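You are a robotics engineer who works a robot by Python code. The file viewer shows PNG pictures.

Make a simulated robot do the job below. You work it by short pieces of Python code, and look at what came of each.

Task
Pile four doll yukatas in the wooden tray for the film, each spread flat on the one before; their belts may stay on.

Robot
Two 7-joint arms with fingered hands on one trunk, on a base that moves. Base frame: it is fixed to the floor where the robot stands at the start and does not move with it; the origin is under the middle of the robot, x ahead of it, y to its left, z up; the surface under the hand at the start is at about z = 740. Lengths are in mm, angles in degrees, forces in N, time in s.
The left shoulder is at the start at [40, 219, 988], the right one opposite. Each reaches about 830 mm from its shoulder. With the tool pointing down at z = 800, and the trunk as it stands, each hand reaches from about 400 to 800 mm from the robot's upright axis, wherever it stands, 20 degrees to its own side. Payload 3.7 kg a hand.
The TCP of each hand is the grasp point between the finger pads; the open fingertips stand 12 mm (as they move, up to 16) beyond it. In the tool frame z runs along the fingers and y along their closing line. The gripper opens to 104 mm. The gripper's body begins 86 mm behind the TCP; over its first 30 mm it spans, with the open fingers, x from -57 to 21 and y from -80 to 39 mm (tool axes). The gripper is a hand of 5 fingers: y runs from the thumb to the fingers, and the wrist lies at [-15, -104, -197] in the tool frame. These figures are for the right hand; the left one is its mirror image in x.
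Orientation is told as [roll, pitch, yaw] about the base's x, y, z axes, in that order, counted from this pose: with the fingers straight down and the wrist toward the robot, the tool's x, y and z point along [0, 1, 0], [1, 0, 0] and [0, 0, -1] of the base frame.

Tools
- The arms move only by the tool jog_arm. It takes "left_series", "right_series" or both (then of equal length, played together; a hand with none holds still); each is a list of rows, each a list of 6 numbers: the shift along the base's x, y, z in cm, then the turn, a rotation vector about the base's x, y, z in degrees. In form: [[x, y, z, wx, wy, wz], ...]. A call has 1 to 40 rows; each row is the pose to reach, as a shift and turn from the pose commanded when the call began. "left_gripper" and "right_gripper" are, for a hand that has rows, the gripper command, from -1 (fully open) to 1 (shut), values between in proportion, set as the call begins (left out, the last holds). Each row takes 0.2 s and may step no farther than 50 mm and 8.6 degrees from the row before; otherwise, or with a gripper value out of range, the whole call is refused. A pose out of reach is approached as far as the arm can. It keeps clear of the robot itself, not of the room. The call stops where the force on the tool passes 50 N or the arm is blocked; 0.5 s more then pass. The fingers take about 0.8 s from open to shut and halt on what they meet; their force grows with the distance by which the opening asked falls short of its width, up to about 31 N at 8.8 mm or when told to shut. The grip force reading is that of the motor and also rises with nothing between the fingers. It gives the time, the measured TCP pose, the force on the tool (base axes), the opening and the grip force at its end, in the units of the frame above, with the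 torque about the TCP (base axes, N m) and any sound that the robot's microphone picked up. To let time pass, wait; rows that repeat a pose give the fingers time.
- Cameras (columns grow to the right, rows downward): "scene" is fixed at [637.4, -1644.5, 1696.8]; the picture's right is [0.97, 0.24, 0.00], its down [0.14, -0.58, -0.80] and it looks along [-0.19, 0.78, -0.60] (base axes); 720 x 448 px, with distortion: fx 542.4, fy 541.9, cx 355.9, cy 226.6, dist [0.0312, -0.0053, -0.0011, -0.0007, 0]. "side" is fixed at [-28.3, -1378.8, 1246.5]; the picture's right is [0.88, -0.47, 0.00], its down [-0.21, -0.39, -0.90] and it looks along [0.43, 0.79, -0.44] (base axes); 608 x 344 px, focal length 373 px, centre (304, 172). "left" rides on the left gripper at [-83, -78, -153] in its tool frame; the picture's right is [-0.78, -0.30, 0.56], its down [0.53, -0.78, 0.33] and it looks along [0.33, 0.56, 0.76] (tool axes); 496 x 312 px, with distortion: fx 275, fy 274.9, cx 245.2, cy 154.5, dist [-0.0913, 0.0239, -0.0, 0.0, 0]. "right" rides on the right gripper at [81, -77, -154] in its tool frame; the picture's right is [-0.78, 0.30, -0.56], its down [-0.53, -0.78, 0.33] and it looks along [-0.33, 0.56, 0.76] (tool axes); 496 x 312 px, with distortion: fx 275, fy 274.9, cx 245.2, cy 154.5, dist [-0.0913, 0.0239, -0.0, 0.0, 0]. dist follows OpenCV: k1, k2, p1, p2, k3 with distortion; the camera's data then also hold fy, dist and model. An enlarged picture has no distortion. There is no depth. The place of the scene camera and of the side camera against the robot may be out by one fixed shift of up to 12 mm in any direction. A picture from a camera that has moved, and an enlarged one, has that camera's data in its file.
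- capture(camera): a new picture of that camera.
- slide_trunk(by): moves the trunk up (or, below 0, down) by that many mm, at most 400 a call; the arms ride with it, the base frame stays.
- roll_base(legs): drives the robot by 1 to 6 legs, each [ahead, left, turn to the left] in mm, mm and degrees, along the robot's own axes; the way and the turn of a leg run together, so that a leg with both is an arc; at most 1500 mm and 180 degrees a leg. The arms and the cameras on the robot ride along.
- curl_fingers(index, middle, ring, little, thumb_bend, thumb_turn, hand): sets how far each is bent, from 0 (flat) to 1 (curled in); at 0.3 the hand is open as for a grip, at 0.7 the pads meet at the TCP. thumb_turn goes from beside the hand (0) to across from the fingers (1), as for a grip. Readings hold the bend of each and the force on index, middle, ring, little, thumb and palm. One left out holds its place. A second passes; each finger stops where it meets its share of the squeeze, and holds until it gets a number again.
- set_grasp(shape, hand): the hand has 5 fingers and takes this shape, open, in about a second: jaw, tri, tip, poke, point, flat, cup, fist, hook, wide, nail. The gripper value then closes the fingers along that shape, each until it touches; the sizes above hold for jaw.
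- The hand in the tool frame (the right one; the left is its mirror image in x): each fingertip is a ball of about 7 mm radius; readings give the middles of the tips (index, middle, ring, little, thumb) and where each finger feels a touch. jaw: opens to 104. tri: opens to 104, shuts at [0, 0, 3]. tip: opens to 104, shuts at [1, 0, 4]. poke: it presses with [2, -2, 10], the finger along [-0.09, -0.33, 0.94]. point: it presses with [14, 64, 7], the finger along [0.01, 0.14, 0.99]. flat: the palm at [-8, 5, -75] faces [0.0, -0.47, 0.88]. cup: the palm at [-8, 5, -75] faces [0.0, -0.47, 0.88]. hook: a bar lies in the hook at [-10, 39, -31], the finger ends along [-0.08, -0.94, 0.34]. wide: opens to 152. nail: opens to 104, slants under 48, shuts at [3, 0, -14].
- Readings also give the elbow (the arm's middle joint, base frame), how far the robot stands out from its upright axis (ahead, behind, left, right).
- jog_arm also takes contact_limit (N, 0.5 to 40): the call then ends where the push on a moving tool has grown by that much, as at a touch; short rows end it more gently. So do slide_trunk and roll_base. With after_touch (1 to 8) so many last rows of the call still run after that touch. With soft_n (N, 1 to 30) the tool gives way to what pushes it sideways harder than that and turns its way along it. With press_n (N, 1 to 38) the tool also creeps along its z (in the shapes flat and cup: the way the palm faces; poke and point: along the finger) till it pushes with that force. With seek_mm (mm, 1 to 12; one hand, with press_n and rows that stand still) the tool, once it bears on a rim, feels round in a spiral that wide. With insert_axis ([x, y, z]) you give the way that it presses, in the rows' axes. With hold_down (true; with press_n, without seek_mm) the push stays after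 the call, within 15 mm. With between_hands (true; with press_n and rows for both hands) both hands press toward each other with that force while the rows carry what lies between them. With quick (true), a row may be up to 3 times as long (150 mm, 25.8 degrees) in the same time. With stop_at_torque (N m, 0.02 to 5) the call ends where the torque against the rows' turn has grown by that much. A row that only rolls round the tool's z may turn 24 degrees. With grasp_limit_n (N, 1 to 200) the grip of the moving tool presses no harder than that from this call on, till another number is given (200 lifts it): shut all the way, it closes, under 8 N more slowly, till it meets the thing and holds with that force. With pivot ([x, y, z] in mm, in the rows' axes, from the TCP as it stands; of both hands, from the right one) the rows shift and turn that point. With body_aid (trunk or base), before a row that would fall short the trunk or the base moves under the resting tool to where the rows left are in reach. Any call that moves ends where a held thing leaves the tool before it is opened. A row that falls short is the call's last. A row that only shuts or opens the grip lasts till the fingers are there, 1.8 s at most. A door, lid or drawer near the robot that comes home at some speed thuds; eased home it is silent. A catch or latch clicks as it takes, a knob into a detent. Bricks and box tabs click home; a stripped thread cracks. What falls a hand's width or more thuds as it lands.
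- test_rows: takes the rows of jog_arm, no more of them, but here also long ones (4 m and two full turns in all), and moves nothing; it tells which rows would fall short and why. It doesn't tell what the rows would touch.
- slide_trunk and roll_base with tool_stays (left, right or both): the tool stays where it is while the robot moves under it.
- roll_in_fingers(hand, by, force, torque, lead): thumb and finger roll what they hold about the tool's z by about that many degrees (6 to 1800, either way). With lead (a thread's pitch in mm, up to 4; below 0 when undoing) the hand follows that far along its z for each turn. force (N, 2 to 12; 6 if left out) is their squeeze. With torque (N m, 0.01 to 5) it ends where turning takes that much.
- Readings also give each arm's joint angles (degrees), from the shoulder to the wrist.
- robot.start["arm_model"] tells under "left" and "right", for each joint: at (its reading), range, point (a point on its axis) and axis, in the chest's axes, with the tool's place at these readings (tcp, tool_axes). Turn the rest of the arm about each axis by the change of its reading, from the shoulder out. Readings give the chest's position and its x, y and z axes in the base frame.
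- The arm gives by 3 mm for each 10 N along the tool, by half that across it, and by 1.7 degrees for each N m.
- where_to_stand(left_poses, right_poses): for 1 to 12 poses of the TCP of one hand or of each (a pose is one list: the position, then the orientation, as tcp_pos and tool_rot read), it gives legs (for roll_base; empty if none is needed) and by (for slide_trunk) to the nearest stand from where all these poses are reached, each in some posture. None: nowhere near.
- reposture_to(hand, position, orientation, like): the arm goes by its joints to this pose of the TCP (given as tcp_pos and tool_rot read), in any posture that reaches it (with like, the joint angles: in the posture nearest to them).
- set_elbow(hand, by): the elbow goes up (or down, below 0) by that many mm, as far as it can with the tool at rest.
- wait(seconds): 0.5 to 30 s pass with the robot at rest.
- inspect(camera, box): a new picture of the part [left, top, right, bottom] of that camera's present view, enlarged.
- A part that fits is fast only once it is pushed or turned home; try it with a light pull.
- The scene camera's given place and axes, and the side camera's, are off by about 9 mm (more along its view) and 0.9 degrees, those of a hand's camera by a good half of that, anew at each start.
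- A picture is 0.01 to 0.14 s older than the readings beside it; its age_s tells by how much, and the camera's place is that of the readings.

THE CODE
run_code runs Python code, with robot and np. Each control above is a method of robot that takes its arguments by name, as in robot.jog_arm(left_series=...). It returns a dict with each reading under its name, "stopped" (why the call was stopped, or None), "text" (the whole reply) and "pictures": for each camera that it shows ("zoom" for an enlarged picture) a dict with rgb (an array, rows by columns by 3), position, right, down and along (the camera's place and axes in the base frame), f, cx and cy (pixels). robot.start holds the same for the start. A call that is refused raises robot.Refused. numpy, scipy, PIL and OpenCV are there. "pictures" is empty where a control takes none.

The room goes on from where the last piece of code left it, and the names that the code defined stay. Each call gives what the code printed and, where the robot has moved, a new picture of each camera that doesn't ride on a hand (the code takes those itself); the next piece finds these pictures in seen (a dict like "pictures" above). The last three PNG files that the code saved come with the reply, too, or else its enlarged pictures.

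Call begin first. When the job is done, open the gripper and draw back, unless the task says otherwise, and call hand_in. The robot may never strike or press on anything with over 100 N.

Request:
begin()

```text
The code runs in /workdir/runs/start0.
t: 0.0
left_tcp_pos: [418.5, -78.9, 1012.1]
left_tool_rot: [0.0, 0.0, 0.0]
left_contact_force: [0.4, 1.1, -0.1]
left_ft_torque: [0.0, 0.0, 0.01]
left_finger_gap: 103.6
left_finger_force: 0.0
left_shape: jaw
left_bend: [0.3, 0.3, 0.3, 0.3, 0.3, 0.97]
left_finger forces: [0.0, 0.0, 0.0, 0.1, 0.0, 0.1]
left_fingertips: [[-6.2, 57.4, 3.1], [10.9, 58.9, 4.5], [29.0, 59.5, 0.3], [42.7, 56.8, -18.5], [0.2, -60.1, 2.0]]
left_joint angles: [106.1, 0.1, -63.9, 92.6, 68.0, -115.2, 82.6]
left_elbow: [341.9, 202.7, 1083.7]
right_tcp_pos: [330.6, -363.5, 1056.9]
right_tool_rot: [0.1, -0.1, 0.1]
right_contact_force: [-0.1, -0.3, -0.2]
right_ft_torque: [0.04, 0.04, 0.03]
right_finger_gap: 103.8
right_finger_force: 0.1
right_shape: jaw
right_bend: [0.3, 0.3, 0.3, 0.3, 0.3, 0.97]
right_finger forces: [0.0, 0.0, 0.1, 0.0, 0.1, 0.0]
right_fingertips: [[5.9, 58.7, 3.2], [-11.1, 58.6, 3.7], [-27.3, 58.7, -0.1], [-43.1, 56.9, -19.2], [-0.1, -59.4, 1.1]]
right_joint angles: [4.8, 103.3, 44.9, 115.2, -74.7, 95.9, -145.7]
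right_elbow: [46.9, -524.2, 1076.9]
trunk travel left (down, up): [-225.0, 246.0]
robot x, y, heading: [-0.8, -1.7, -0.0]
stands out: [495.0, 428.0, 279.0, 599.0]
chest position: [1.6, -3.3, 987.6]
chest axes: [[1.0, 0.0, -0.0005], [0.0, 1.0, 0.0022], [0.0005, -0.0022, 1.0]]
at 0 s; pictures: scene, side
```

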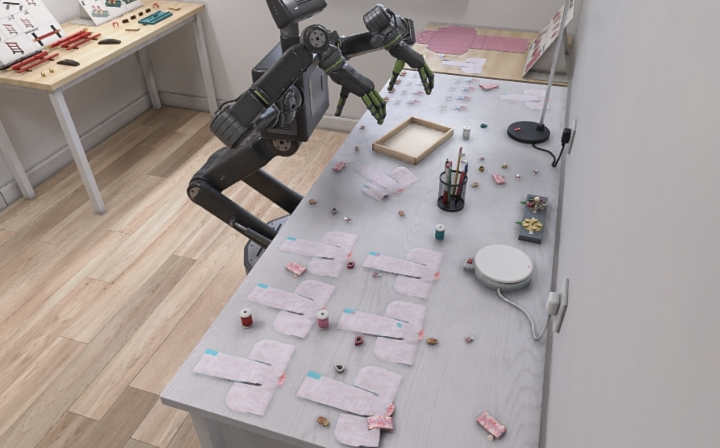

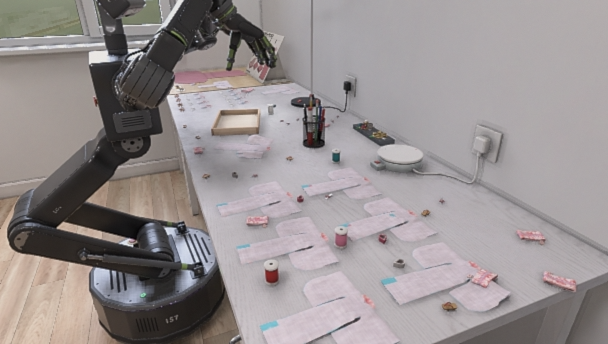

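```python
from PIL import Image
import cv2
print(robot.start.keys())
print(robot.start.get('arm_model'))
def save(p,name,scale=1):
    im=Image.fromarray(np.asarray(p['rgb']).astype(np.uint8))
    if scale!=1: im=im.resize((int(im.width*scale),int(im.height*scale)),Image.LANCZOS)
    im.save(name)
r=robot.inspect(camera='scene',box=[320,60,560,220]); save(r['pictures']['zoom'],'a.png')
print(r['text'])
print({k:v for k,v in r['pictures']['zoom'].items() if k!='rgb'}, r['pictures']['zoom']['rgb'].shape)
r=robot.inspect(camera='scene',box=[180,215,510,448]); save(r['pictures']['zoom'],'b.png')
r=robot.inspect(camera='side',box=[160,60,360,180]); save(r['pictures']['zoom'],'c.png')
```

```text
dict_keys(['stopped', 'text', 't', 'left_tcp_pos', 'left_tool_rot', 'left_contact_force', 'left_ft_torque', 'left_finger_gap', 'left_finger_force', 'left_shape', 'left_bend', 'left_finger forces', 'left_fingertips', 'left_joint angles', 'left_elbow', 'right_tcp_pos', 'right_tool_rot', 'right_contact_force', 'right_ft_torque', 'right_finger_gap', 'right_finger_force', 'right_shape', 'right_bend', 'right_finger forces', 'right_fingertips', 'right_joint angles', 'right_elbow', 'trunk travel left (down, up)', 'robot x, y, heading', 'stands out', 'chest position', 'chest axes', 'pictures', 'arm_model'])
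{'left': {'at': [106.06, 0.14, -63.86, 92.59, 68.02, -115.19, 82.61], 'range': [[-66.0, 170.0], [-23.0, 147.0], [-147.0, 147.0], [2.0, 144.0], [-164.0, 164.0], [-115.0, 115.0], [-172.0, 172.0]], 'point': [[39.5, 152.8, 0.3], [39.5, 221.3, 0.1], [131.0, 221.6, 26.5], [341.9, 204.3, 96.5], [345.7, 119.6, 141.1], [313.2, -58.8, 223.3], [346.3, -58.9, 179.4]], 'axis': [[0.0, -1.0, 0.0022], [-0.277, 0.0021, 0.9609], [-0.9609, -0.003, -0.277], [0.2497, -0.4425, -0.8613], [0.1633, 0.896, -0.413], [-0.7916, -0.1308, -0.5968], [-0.6023, 0.0027, 0.7983]], 'slides': [False, False, False, False, False, False, False], 'tcp': [417.8, -74.4, 26.2], 'tool_axes': [[-0.0002, 1.0, -0.0035], [1.0, 0.0002, 0.0006], [0.0006, -0.0035, -1.0]]}, 'right': {'at': [4.85, 103.26, 44.92, 115.25, -74.66, 95.9, -145.74], 'range': [[-66.0, 170.0], [-23.0, 147.0], [-147.0, 147.0], [2.0, 144.0], [-164.0, 164.0], [-115.0, 115.0], [-172.0, 172.0]], 'point': [[39.5, -148.4, 0.9], [39.5, -217.0, 1.1], [37.7, -309.5, 23.0], [46.3, -522.3, 89.2], [107.1, -485.7, 153.6], [225.3, -373.6, 268.1], [258.4, -373.7, 224.1]], 'axis': [[0.0, -1.0, 0.0022], [-0.9964, -0.0002, -0.0849], [-0.0195, -0.9728, 0.2307], [-0.7621, 0.1638, 0.6264], [0.5936, 0.563, 0.575], [-0.4508, 0.8246, -0.3419], [0.6021, -0.0019, -0.7984]], 'slides': [False, False, False, False, False, False, False], 'tcp': [329.8, -359.2, 70.8], 'tool_axes': [[-0.0015, 1.0, -0.0035], [1.0, 0.0015, 0.0004], [0.0004, -0.0035, -1.0]]}}
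2.82 times; it has an f, cx and cy of its own
{'position': array([  637.4, -1644.5,  1696.8]), 'right': array([0.9708, 0.2399, 0.    ]), 'down': array([ 0.1444, -0.5842, -0.7987]), 'along': array([-0.1916,  0.7753, -0.6018]), 'f': 1530.0, 'cx': 123.7, 'cy': 468.3, 'age_s': 0.09} (450, 720, 3)
at 0 s; pictures: a.png, b.png, c.png
```

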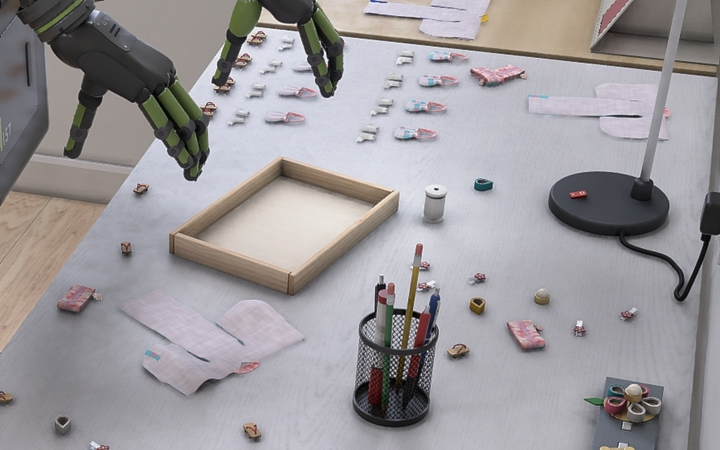

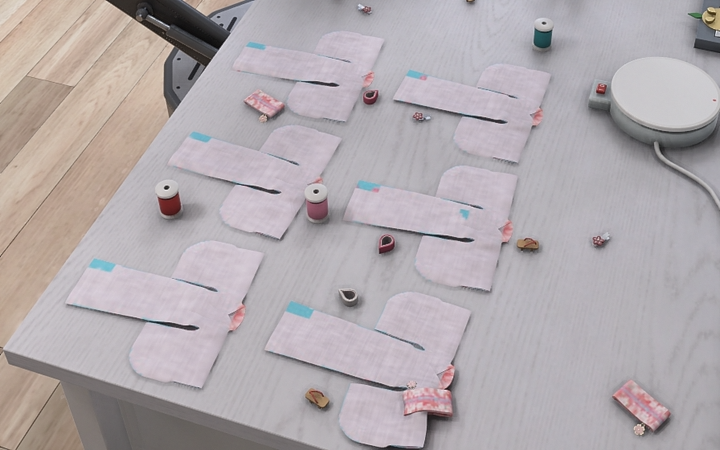

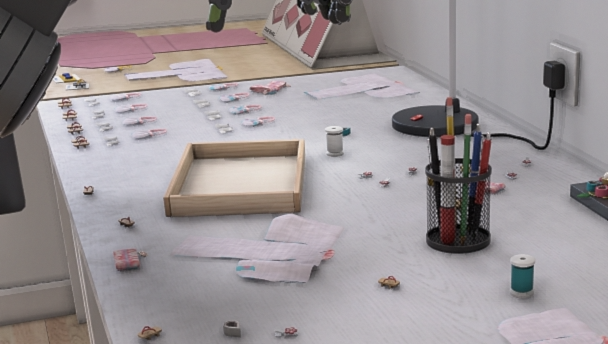

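```python
r=robot.inspect(camera='scene',box=[340,140,440,215]); save(r['pictures']['zoom'],'a.png')
r=robot.capture(camera='left'); save(r['pictures']['left'],'b.png',2); print({k:v for k,v in r['pictures']['left'].items() if k!='rgb'})
r=robot.capture(camera='right'); save(r['pictures']['right'],'c.png',2); print({k:v for k,v in r['pictures']['right'].items() if k!='rgb'})
print(r.keys())
```

```text
{'position': array([ 339.2, -161. , 1165.2]), 'right': array([-0.2972, -0.7752, -0.5575]), 'down': array([-0.7771,  0.5356, -0.3306]), 'along': array([ 0.5548,  0.3349, -0.7615]), 'f': 275.0, 'cx': 245.2, 'cy': 154.5, 'fy': 274.9, 'dist': array([-0.0913,  0.0239, -0.    ,  0.    ,  0.    ]), 'model': 'radial', 'age_s': 0.033}
{'position': array([ 254.4, -283.6, 1210.1]), 'right': array([ 0.2982, -0.7761,  0.5556]), 'down': array([-0.7763, -0.5358, -0.3318]), 'along': array([ 0.5553, -0.3324, -0.7624]), 'f': 275.0, 'cx': 245.2, 'cy': 154.5, 'fy': 274.9, 'dist': array([-0.0913,  0.0239, -0.    ,  0.    ,  0.    ]), 'model': 'radial', 'age_s': 0.021}
dict_keys(['stopped', 'text', 'taken', 'pictures'])
at 0 s; pictures: a.png, b.png, c.png
```

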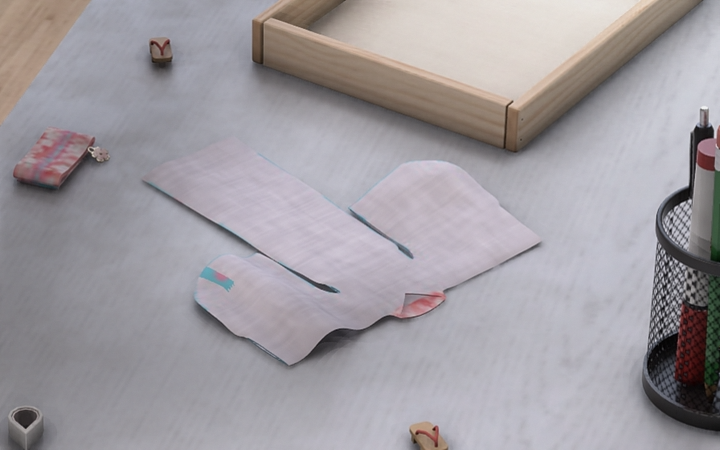

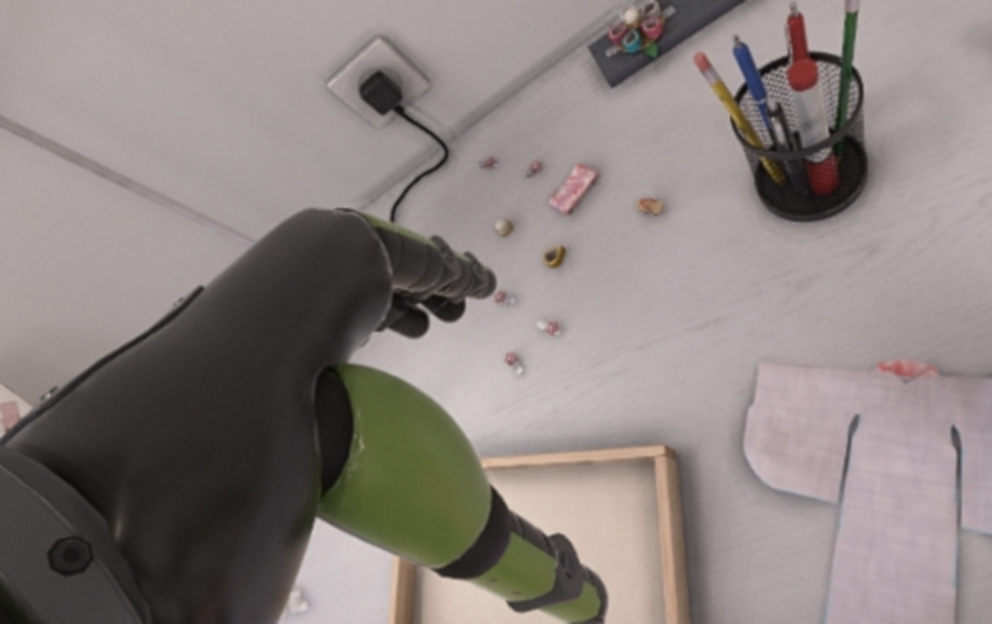

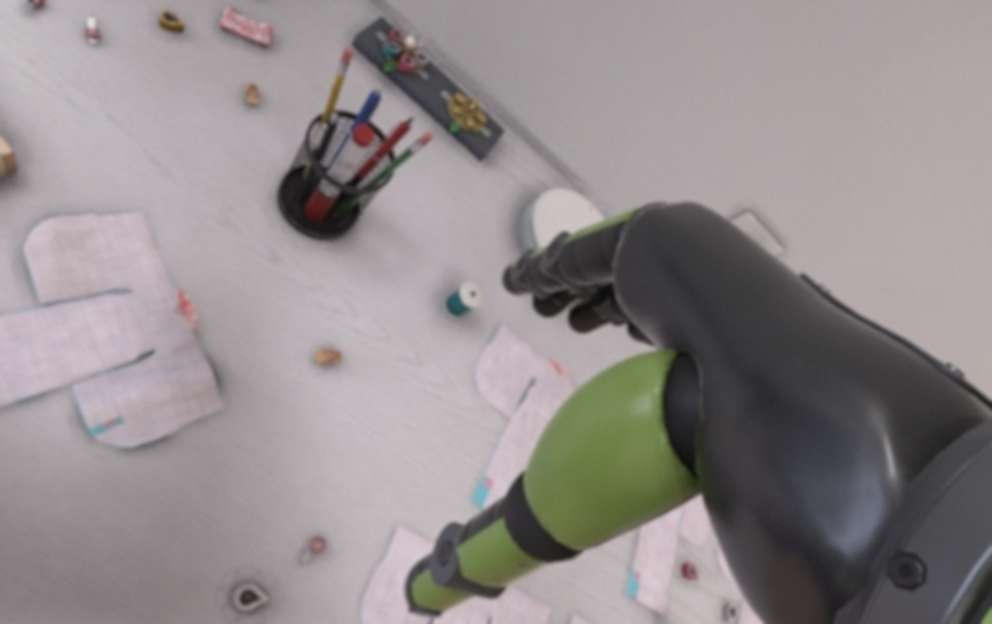

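```python
def proj(p,P):
    P=np.asarray(P,float); d=P-np.asarray(p['position'])
    x=d@np.asarray(p['right']); y=d@np.asarray(p['down']); z=d@np.asarray(p['along'])
    x=x/z; y=y/z
    if 'dist' in p and p['dist'] is not None:
        k1,k2,p1,p2,k3=p['dist']; r2=x*x+y*y
        f=1+k1*r2+k2*r2**2+k3*r2**3
        x,y=x*f+2*p1*x*y+p2*(r2+2*x*x), y*f+p1*(r2+2*y*y)+2*p2*x*y
    u=p['cx']+p['f']*x; v=p['cy']+p.get('fy',p['f'])*y
    u=np.where(z>0,u,-1e4); 
    return np.stack([u,v],-1)
def ray(p,u,v):
    K=np.array([[p['f'],0,p['cx']],[0,p.get('fy',p['f']),p['cy']],[0,0,1.]])
    d=np.asarray(p['dist'],float) if 'dist' in p else np.zeros(5)
    x,y=cv2.undistortPoints(np.array([[[u,v]]],float),K,d)[0,0]
    r=x*np.asarray(p['right'])+y*np.asarray(p['down'])+np.asarray(p['along'])
    return r/np.linalg.norm(r)
def bp(p,u,v,z=740):
    r=ray(p,u,v); o=np.asarray(p['position']); return o+r*(z-o[2])/r[2]
def ortho(p,x0,x1,y0,y1,s=2,z=740,grid=50,name=None):
    # image up = +x, image left = +y
    xs=np.arange(x1,x0,-1/s); ys=np.arange(y1,y0,-1/s)
    Y,X=np.meshgrid(ys,xs)
    uv=proj(p,np.stack([X,Y,np.full_like(X,z)],-1)).astype(np.float32)
    im=cv2.remap(np.asarray(p['rgb']).astype(np.uint8),uv[...,0],uv[...,1],cv2.INTER_CUBIC)
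    raw=im.copy()
    if grid:
        ov=im.copy()
        for x in range(int(np.ceil(x0/grid)*grid),int(x1)+1,grid):
            r=int(round((x1-x)*s)); cv2.line(ov,(0,r),(im.shape[1],r),(0,120,255),1)
        for y in range(int(np.ceil(y0/grid)*grid),int(y1)+1,grid):
            c=int(round((y1-y)*s)); cv2.line(ov,(c,0),(c,im.shape[0]),(0,120,255),1)
        im=cv2.addWeighted(im,0.7,ov,0.3,0)
        for x in range(int(np.ceil(x0/grid)*grid),int(x1)+1,grid):
            r=int(round((x1-x)*s)); cv2.putText(im,str(x),(2,r-2),0,0.4,(0,0,200),1)
        for y in range(int(np.ceil(y0/grid)*grid),int(y1)+1,grid):
            c=int(round((y1-y)*s)); cv2.putText(im,str(y),(c+2,10),0,0.4,(0,0,200),1)
    if name: Image.fromarray(im).save(name)
    return im
sc=robot.capture(camera='scene')['pictures']['scene']; sd=robot.capture(camera='side')['pictures']['side']
ortho(sc,150,1000,-1250,650,s=0.8,grid=100,name='a.png')
ortho(sd,150,1000,-1250,650,s=0.8,grid=100,name='b.png')
L=robot.capture(camera='left')['pictures']['left']
ortho(L,250,800,-500,150,s=1.5,name='c.png');
```

```text
at 0 s; pictures: a.png, b.png, c.png
```

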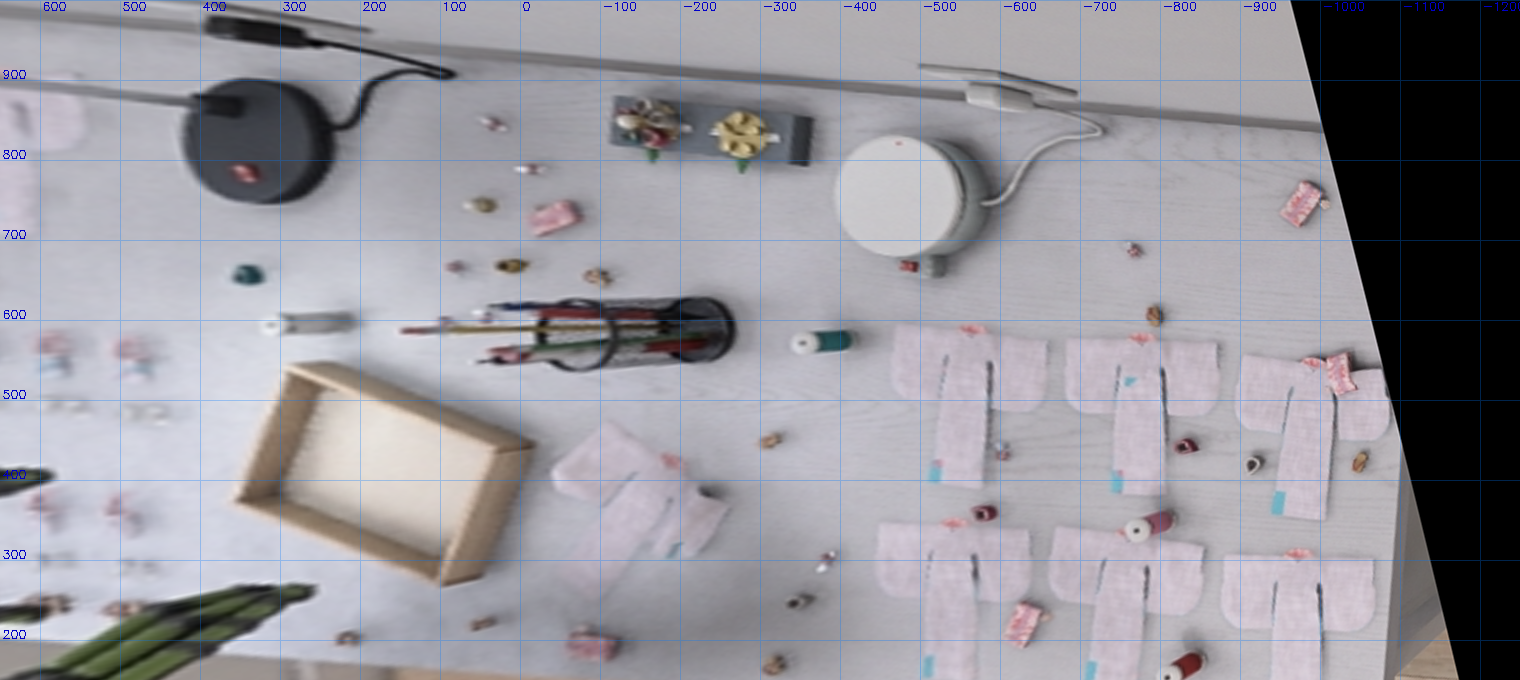

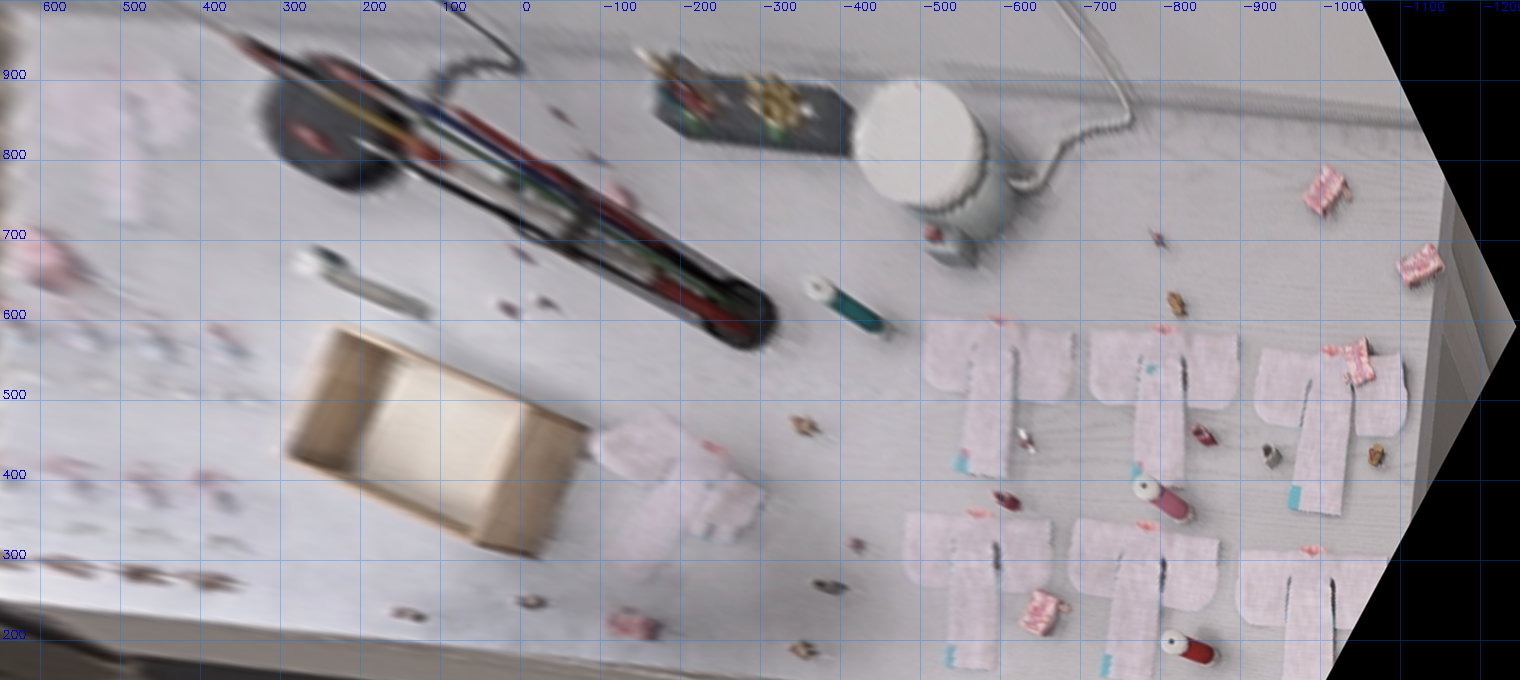

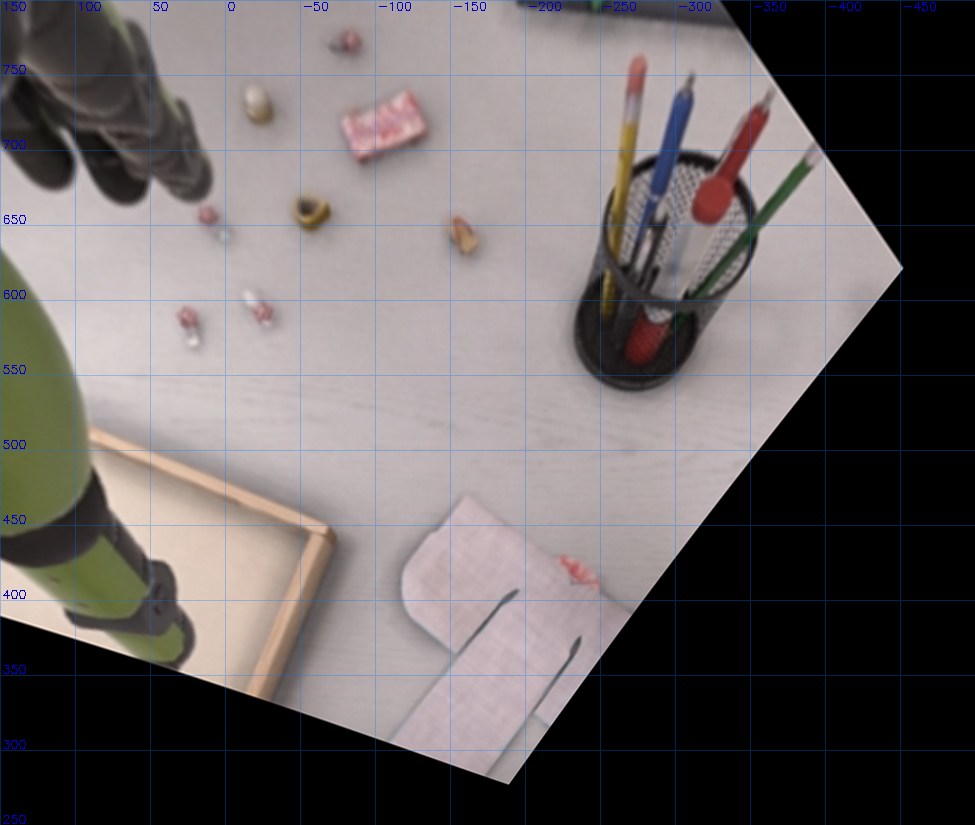

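```python
from scipy.spatial.transform import Rotation as Rot
R0=np.array([[0,1,0],[1,0,0],[0,0,-1.]]).T
S={'r':robot.start}
def upd(r):
    if 'left_tcp_pos' in r or 'right_tcp_pos' in r:
        d=dict(S['r']); d.update(r); S['r']=d
    return r
def pos(h): return np.array(S['r'][h+'_tcp_pos'],float)
def rot(h): return Rot.from_euler('xyz',S['r'][h+'_tool_rot'],degrees=True)
def E(e): return Rot.from_euler('xyz',e,degrees=True)
def rows_to(h,p=None,e=None,step=35,astep=7,n=None):
    p0=pos(h); r0=rot(h)
    dp=(np.array(p,float)-p0) if p is not None else np.zeros(3)
    rv=((e if isinstance(e,Rot) else E(e))*r0.inv()).as_rotvec(degrees=True) if e is not None else np.zeros(3)
    m=max(1,int(np.ceil(max(np.linalg.norm(dp)/step,np.linalg.norm(rv)/astep))))
    if n is None: n=m
    return [[float(v) for v in np.r_[dp*(i/n)/10,rv*i/n]] for i in range(1,n+1)],m
def brief(r,hs=('left','right')):
    s='t=%.1f stopped=%s'%(r.get('t',-1),r.get('stopped'))
    for h in hs:
        if h+'_tcp_pos' in r:
            s+='\n %s pos %s rot %s F %s gap %s ff %s'%(h,r[h+'_tcp_pos'],r[h+'_tool_rot'],r[h+'_contact_force'],r[h+'_finger_gap'],r[h+'_finger_force'])
    print(s)
def go(h,p=None,e=None,step=35,astep=7,grip=None,quiet=False,**kw):
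    rows,_=rows_to(h,p,e,step,astep)
    if grip is not None: kw[h+'_gripper']=grip
    r=upd(robot.jog_arm(**{h+'_series':rows},**kw))
    if not quiet: brief(r,(h,))
    return r
def test(h,p=None,e=None):
    rows,_=rows_to(h,p,e)
    return robot.test_rows(**{h+'_series':rows})['text']
def cap(c): return robot.capture(camera=c)['pictures'][c]
print(test('left',[400,240,1000],[0,0,0]))
```

```text
every row is in reach
left fingertips at the last pose, as now bent (base frame): [[458.0, 235.0, 998.0], [459.0, 252.0, 997.0], [460.0, 269.0, 1001.0], [457.0, 284.0, 1020.0], [341.0, 241.0, 999.0]]
at 0 s; pictures: scene, side
```

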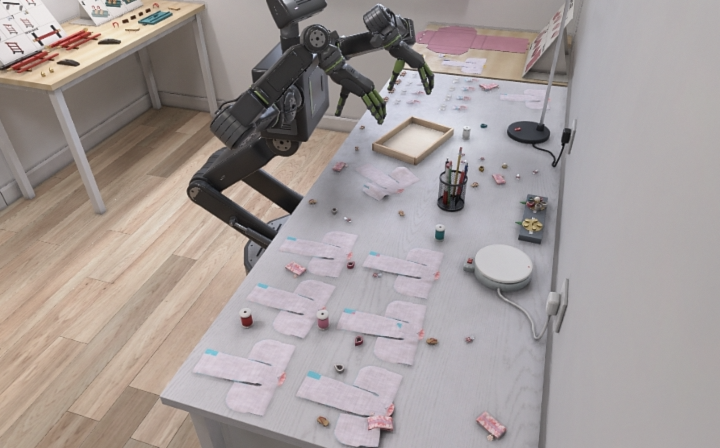

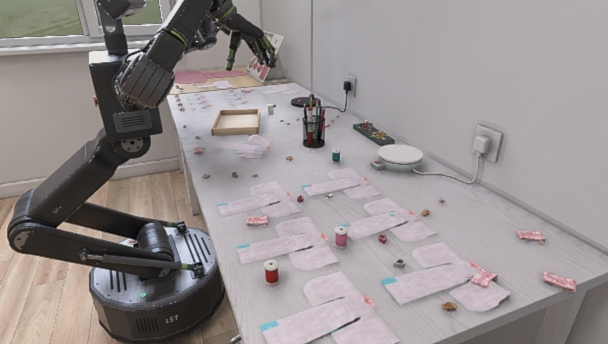

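```python
go('left',[360,230,1000],[0,0,0])
L1=cap('left'); save(L1,'a.png',2)
ortho(L1,200,650,-150,350,s=1.8,name='b.png');
print(S['r']['left_joint angles'],S['r']['left_elbow'])
```

```text
t=2.9 stopped=None
 left pos [361.3, 231.3, 1001.4] rot [0.0, 0.0, 0.0] F [-0.9, 0.0, -0.3] gap 103.7 ff 0.2
[120.7, 64.2, -74.5, 128.0, 93.9, -99.5, 63.8] [169.4, 494.8, 1074.5]
at 3 s; pictures: scene, side, a.png, b.png
```

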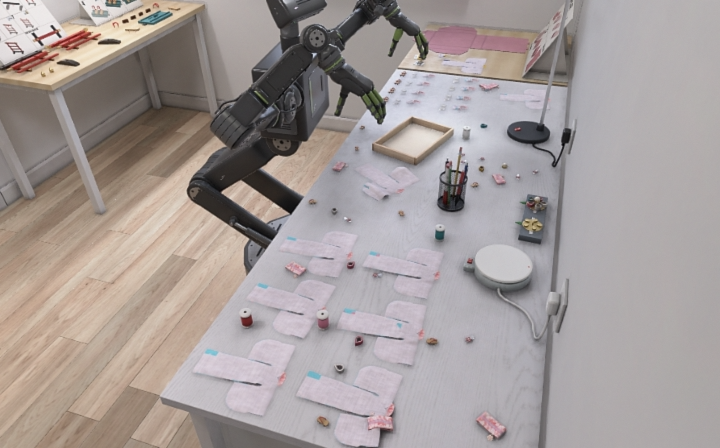

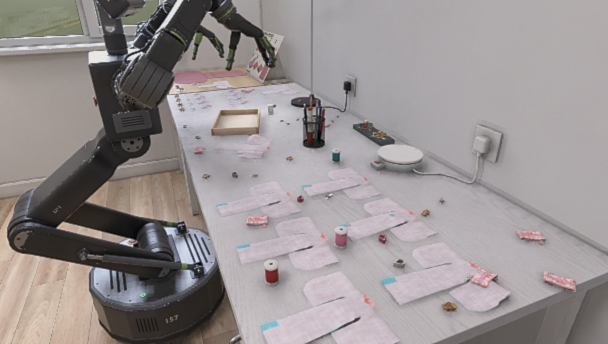

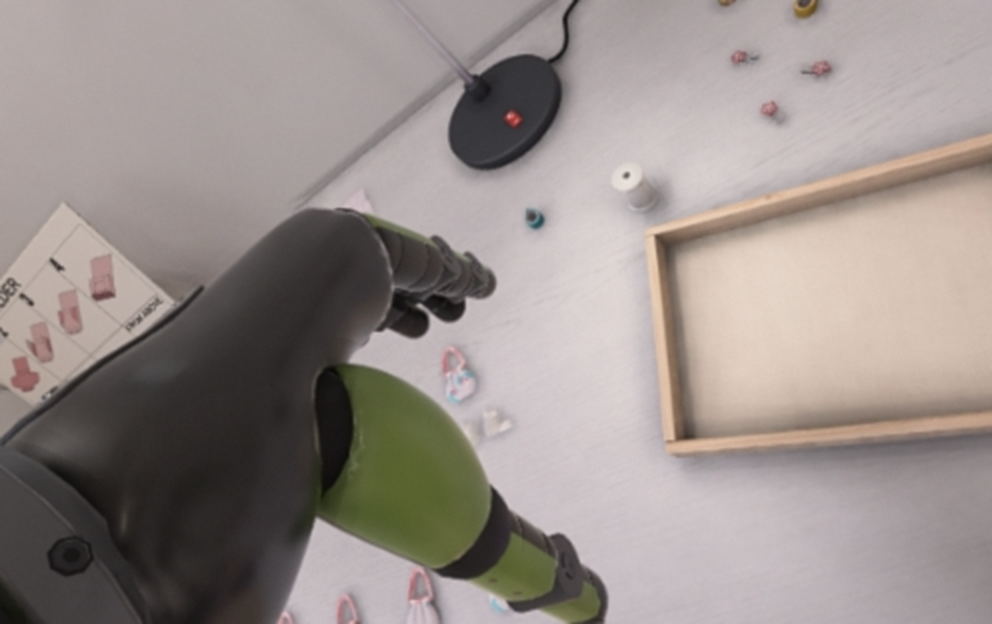

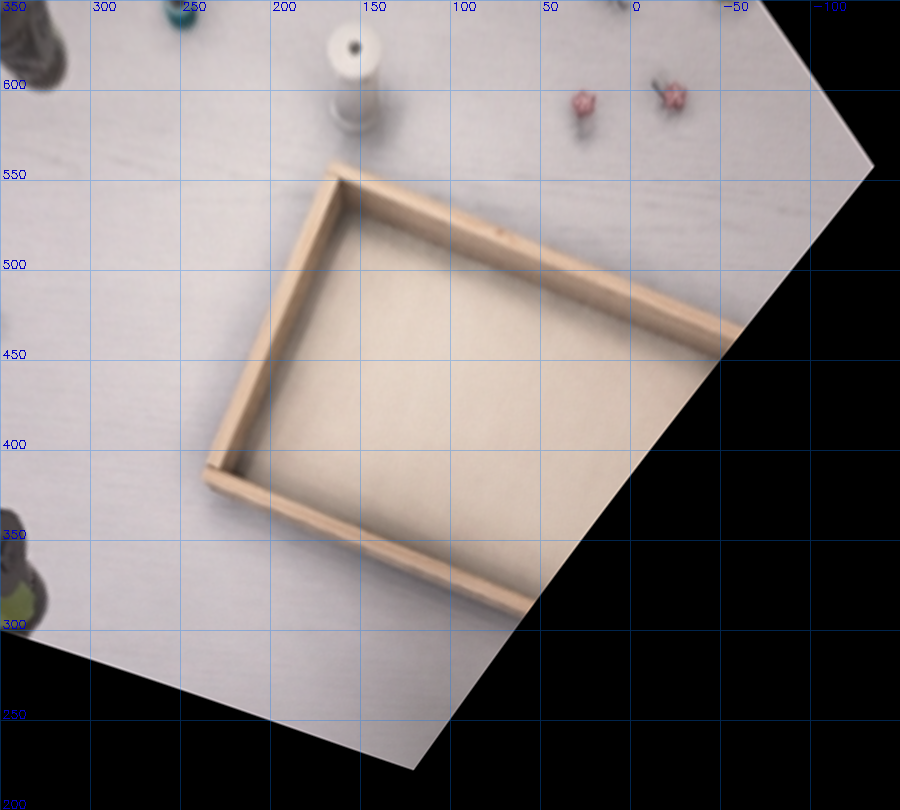

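```python
go('left',[340,130,980],[0,5,0])
L2=cap('left'); save(L2,'a.png',2)
ortho(L2,200,650,-200,300,s=1.8,name='b.png');
go('left',[340,-90,960],[0,10,0])
L3=cap('left'); 
ortho(L3,150,600,-400,100,s=1.8,name='c.png');
print(S['r']['left_joint angles'],S['r']['left_elbow'])
```

```text
t=4.2 stopped=None
 left pos [340.0, 129.1, 980.6] rot [-0.1, 4.9, 0.1] F [0.5, 0.3, -0.1] gap 103.7 ff 0.0
t=6.2 stopped=None
 left pos [340.2, -88.7, 959.9] rot [0.2, 9.8, 0.3] F [0.5, -0.1, 0.5] gap 103.7 ff 0.0
[121.4, 3.2, -83.3, 102.0, 95.6, -96.0, 99.4] [312.7, 218.4, 1155.7]
at 6 s; pictures: scene, side, a.png, b.png, c.png
```

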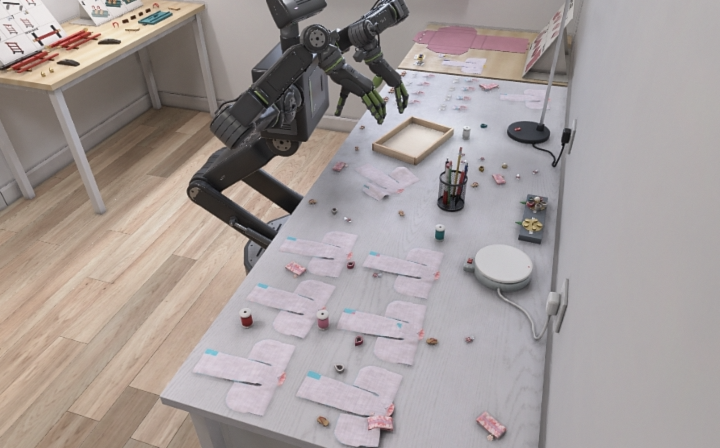

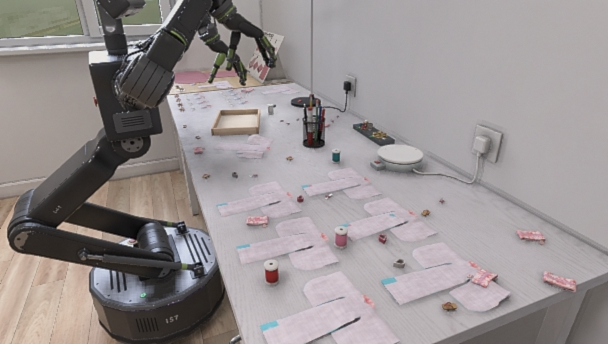

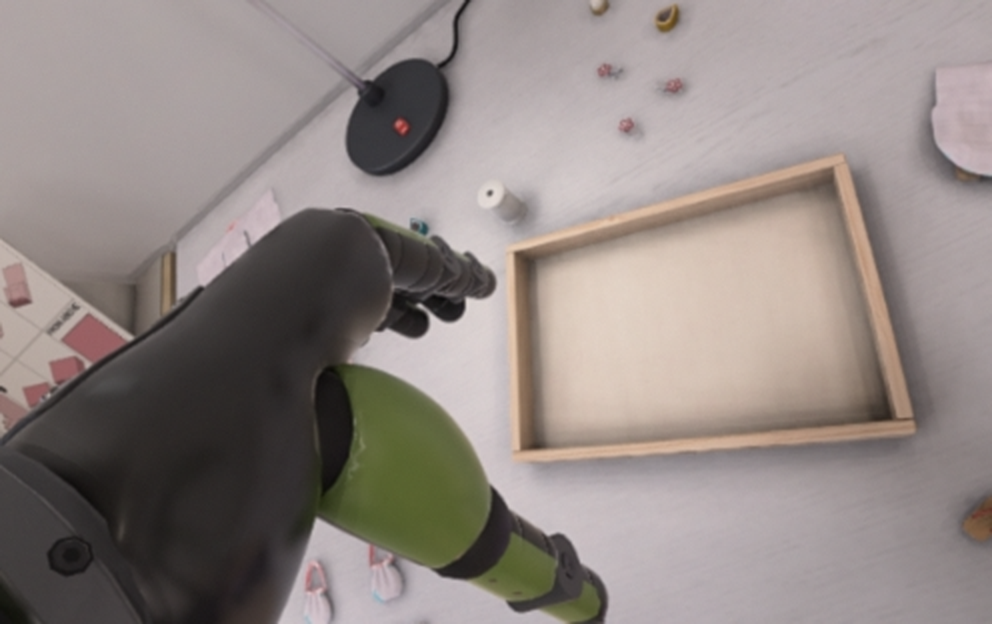

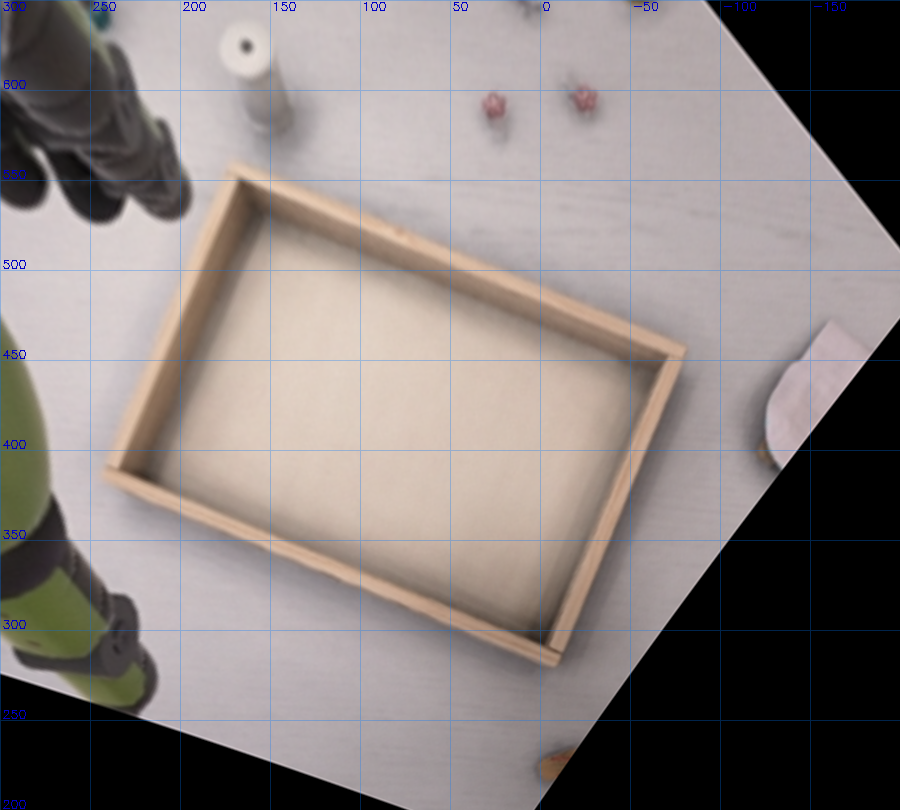

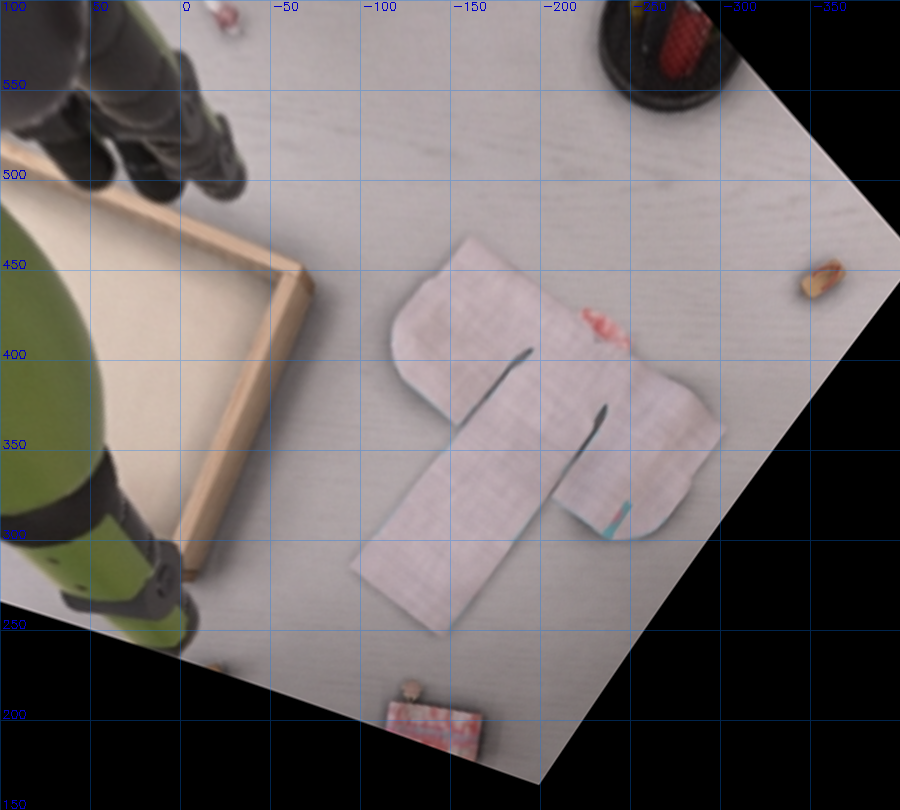

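```python
r=robot.inspect(camera='scene',box=[380,10,580,125]); save(r['pictures']['zoom'],'a.png',1.5)
r=robot.inspect(camera='side',box=[160,40,330,130]); save(r['pictures']['zoom'],'b.png',1.5)
r=robot.inspect(camera='scene',box=[0,0,220,120]); save(r['pictures']['zoom'],'c.png',1.5)
```

```text
at 6 s; pictures: a.png, b.png, c.png
```

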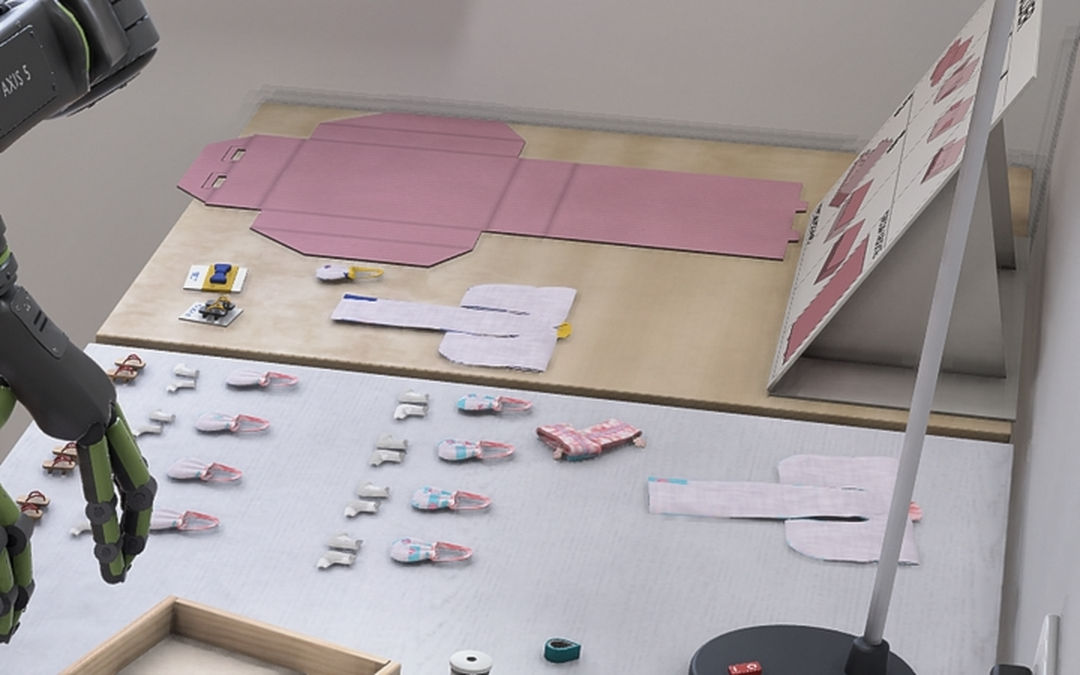

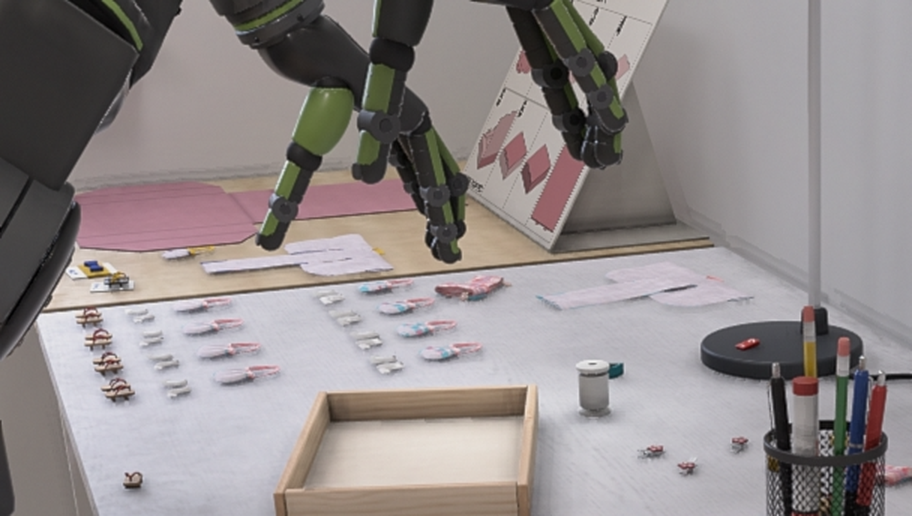

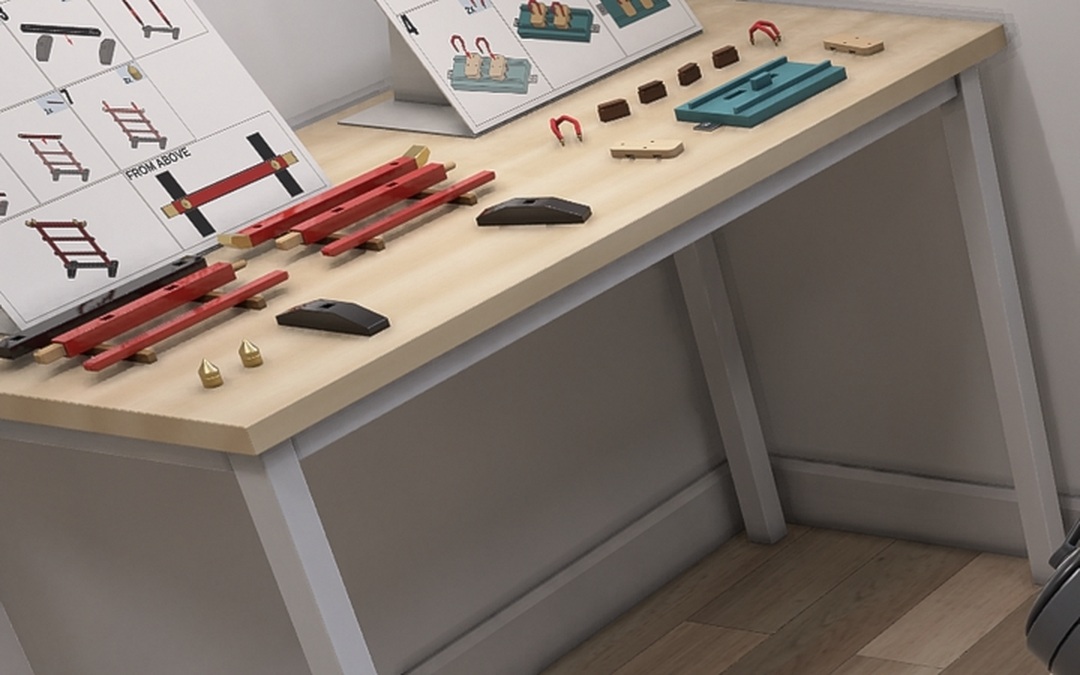

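```python
print('other table leg',bp(sc,101,212,0),bp(sc,215,112,0),'top corner',bp(sc,50,85,740),bp(sc,205,5,740))
print('table corner',bp(sc,161,397),bp(sc,398,70),bp(sc,566,88), 'leg',bp(sc,205,445,640))
V={'left':[L,L1,L2,L3],'right':[]}
for p_,e_ in [([420,-40,930],[0,0,-25]),([400,60,900],[-10,10,-30]),([430,40,950],[10,0,15])]:
    print(test('left',p_,e_)[:200])
```

```text
other table leg [-1256.91611869   339.47798968     0.        ] [-1213.31096983  1627.09025312     0.        ] top corner [-1221.72447038   269.8984274    740.        ] [-1143.74306206  1609.40655653   740.        ]
table corner [   83.59282509 -1074.75182712   740.        ] [230.78431638 831.26943395 740.        ] [986.36022574 791.81748719 740.        ] leg [  176.63620896 -1099.95622406   640.        ]
every row is in reach
left fingertips at the last pose, as now bent (base frame): [[468.0, -71.0, 926.0], [476.0, -56.0, 925.0], [484.0, -41.0, 929.0], [488.0, -26.0, 948.0], [365.0, -15.0, 928.0]]
every row is in reach
left fingertips at the last pose, as now bent (base frame): [[444.0, 25.0, 887.0], [453.0, 39.0, 883.0], [462.0, 54.0, 884.0], [471.0, 69.0, 900.0], [348.0, 89.0, 908.0]]
every row is in reach
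left fingertips at the last pose, as now bent (base frame): [[486.0, 49.0, 945.0], [482.0, 65.0, 947.0], [479.0, 81.0, 954.0], [474.0, 92.0, 975.0], [371.0, 25.0, 948.0]]
at 6 s; pictures: scene, side
```

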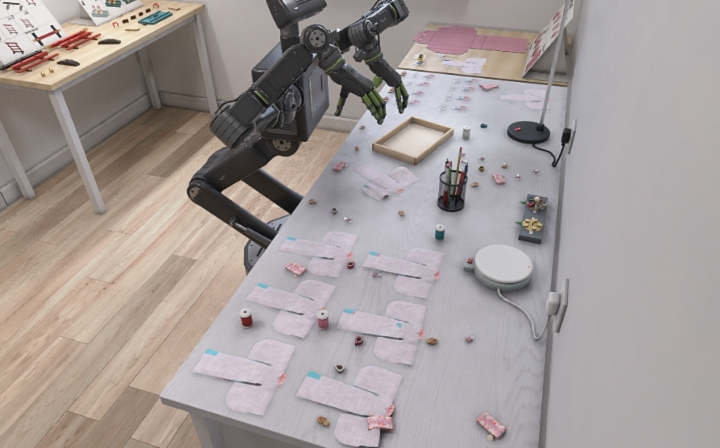

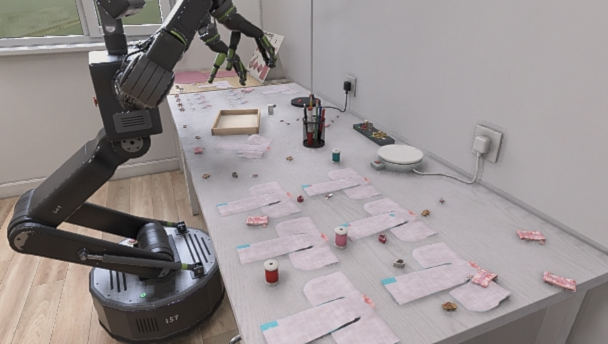

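```python
def capz(c,box=None):
    p=cap(c); p=dict(p); p['tcp']=pos(c).copy() if c in('left','right') else None; p['rot']=rot(c) if c in('left','right') else None
    return p
V={'left':[],'right':[]}
V['left'].append(capz('left'))
for p_,e_ in [([420,-20,930],[0,0,-25]),([400,80,920],[-10,10,-30]),([400,40,950],[10,10,15]),([330,130,980],[0,5,0]),([380,200,1000],[0,0,-35]),([330,20,1030],[0,10,0])]:
    go('left',p_,e_); robot.wait(seconds=0.5); V['left'].append(capz('left'))
ims=[np.asarray(p['rgb']) for p in V['left']]
Image.fromarray(np.vstack([np.hstack(ims[1:4]),np.hstack(ims[4:7])])).save('a.png')
```

```text
t=8.2 stopped=None
 left pos [417.3, -19.3, 930.2] rot [0.1, 0.4, -25.2] F [0.3, 0.2, 0.2] gap 103.7 ff 0.1
t=9.9 stopped=None
 left pos [400.2, 77.8, 919.0] rot [-10.2, 10.0, -30.2] F [-0.1, -0.1, 0.6] gap 103.7 ff 0.0
t=12.3 stopped=None
 left pos [400.9, 40.4, 949.8] rot [10.1, 9.9, 14.9] F [0.5, -0.3, 0.1] gap 103.7 ff 0.1
t=14.4 stopped=None
 left pos [330.1, 132.0, 980.6] rot [0.0, 5.1, 0.2] F [-0.4, -0.7, 0.6] gap 103.7 ff 0.0
t=17.2 stopped=None
 left pos [379.0, 197.1, 1000.2] rot [-0.4, -0.2, -35.2] F [-0.6, -0.4, -0.4] gap 103.7 ff 0.0
t=19.4 stopped=None
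 left pos [330.7, 19.2, 1030.0] rot [0.4, 10.0, 0.1] F [-0.2, 0.5, -0.1] gap 103.7 ff 0.1
at 20 s; pictures: scene, side, a.png
```

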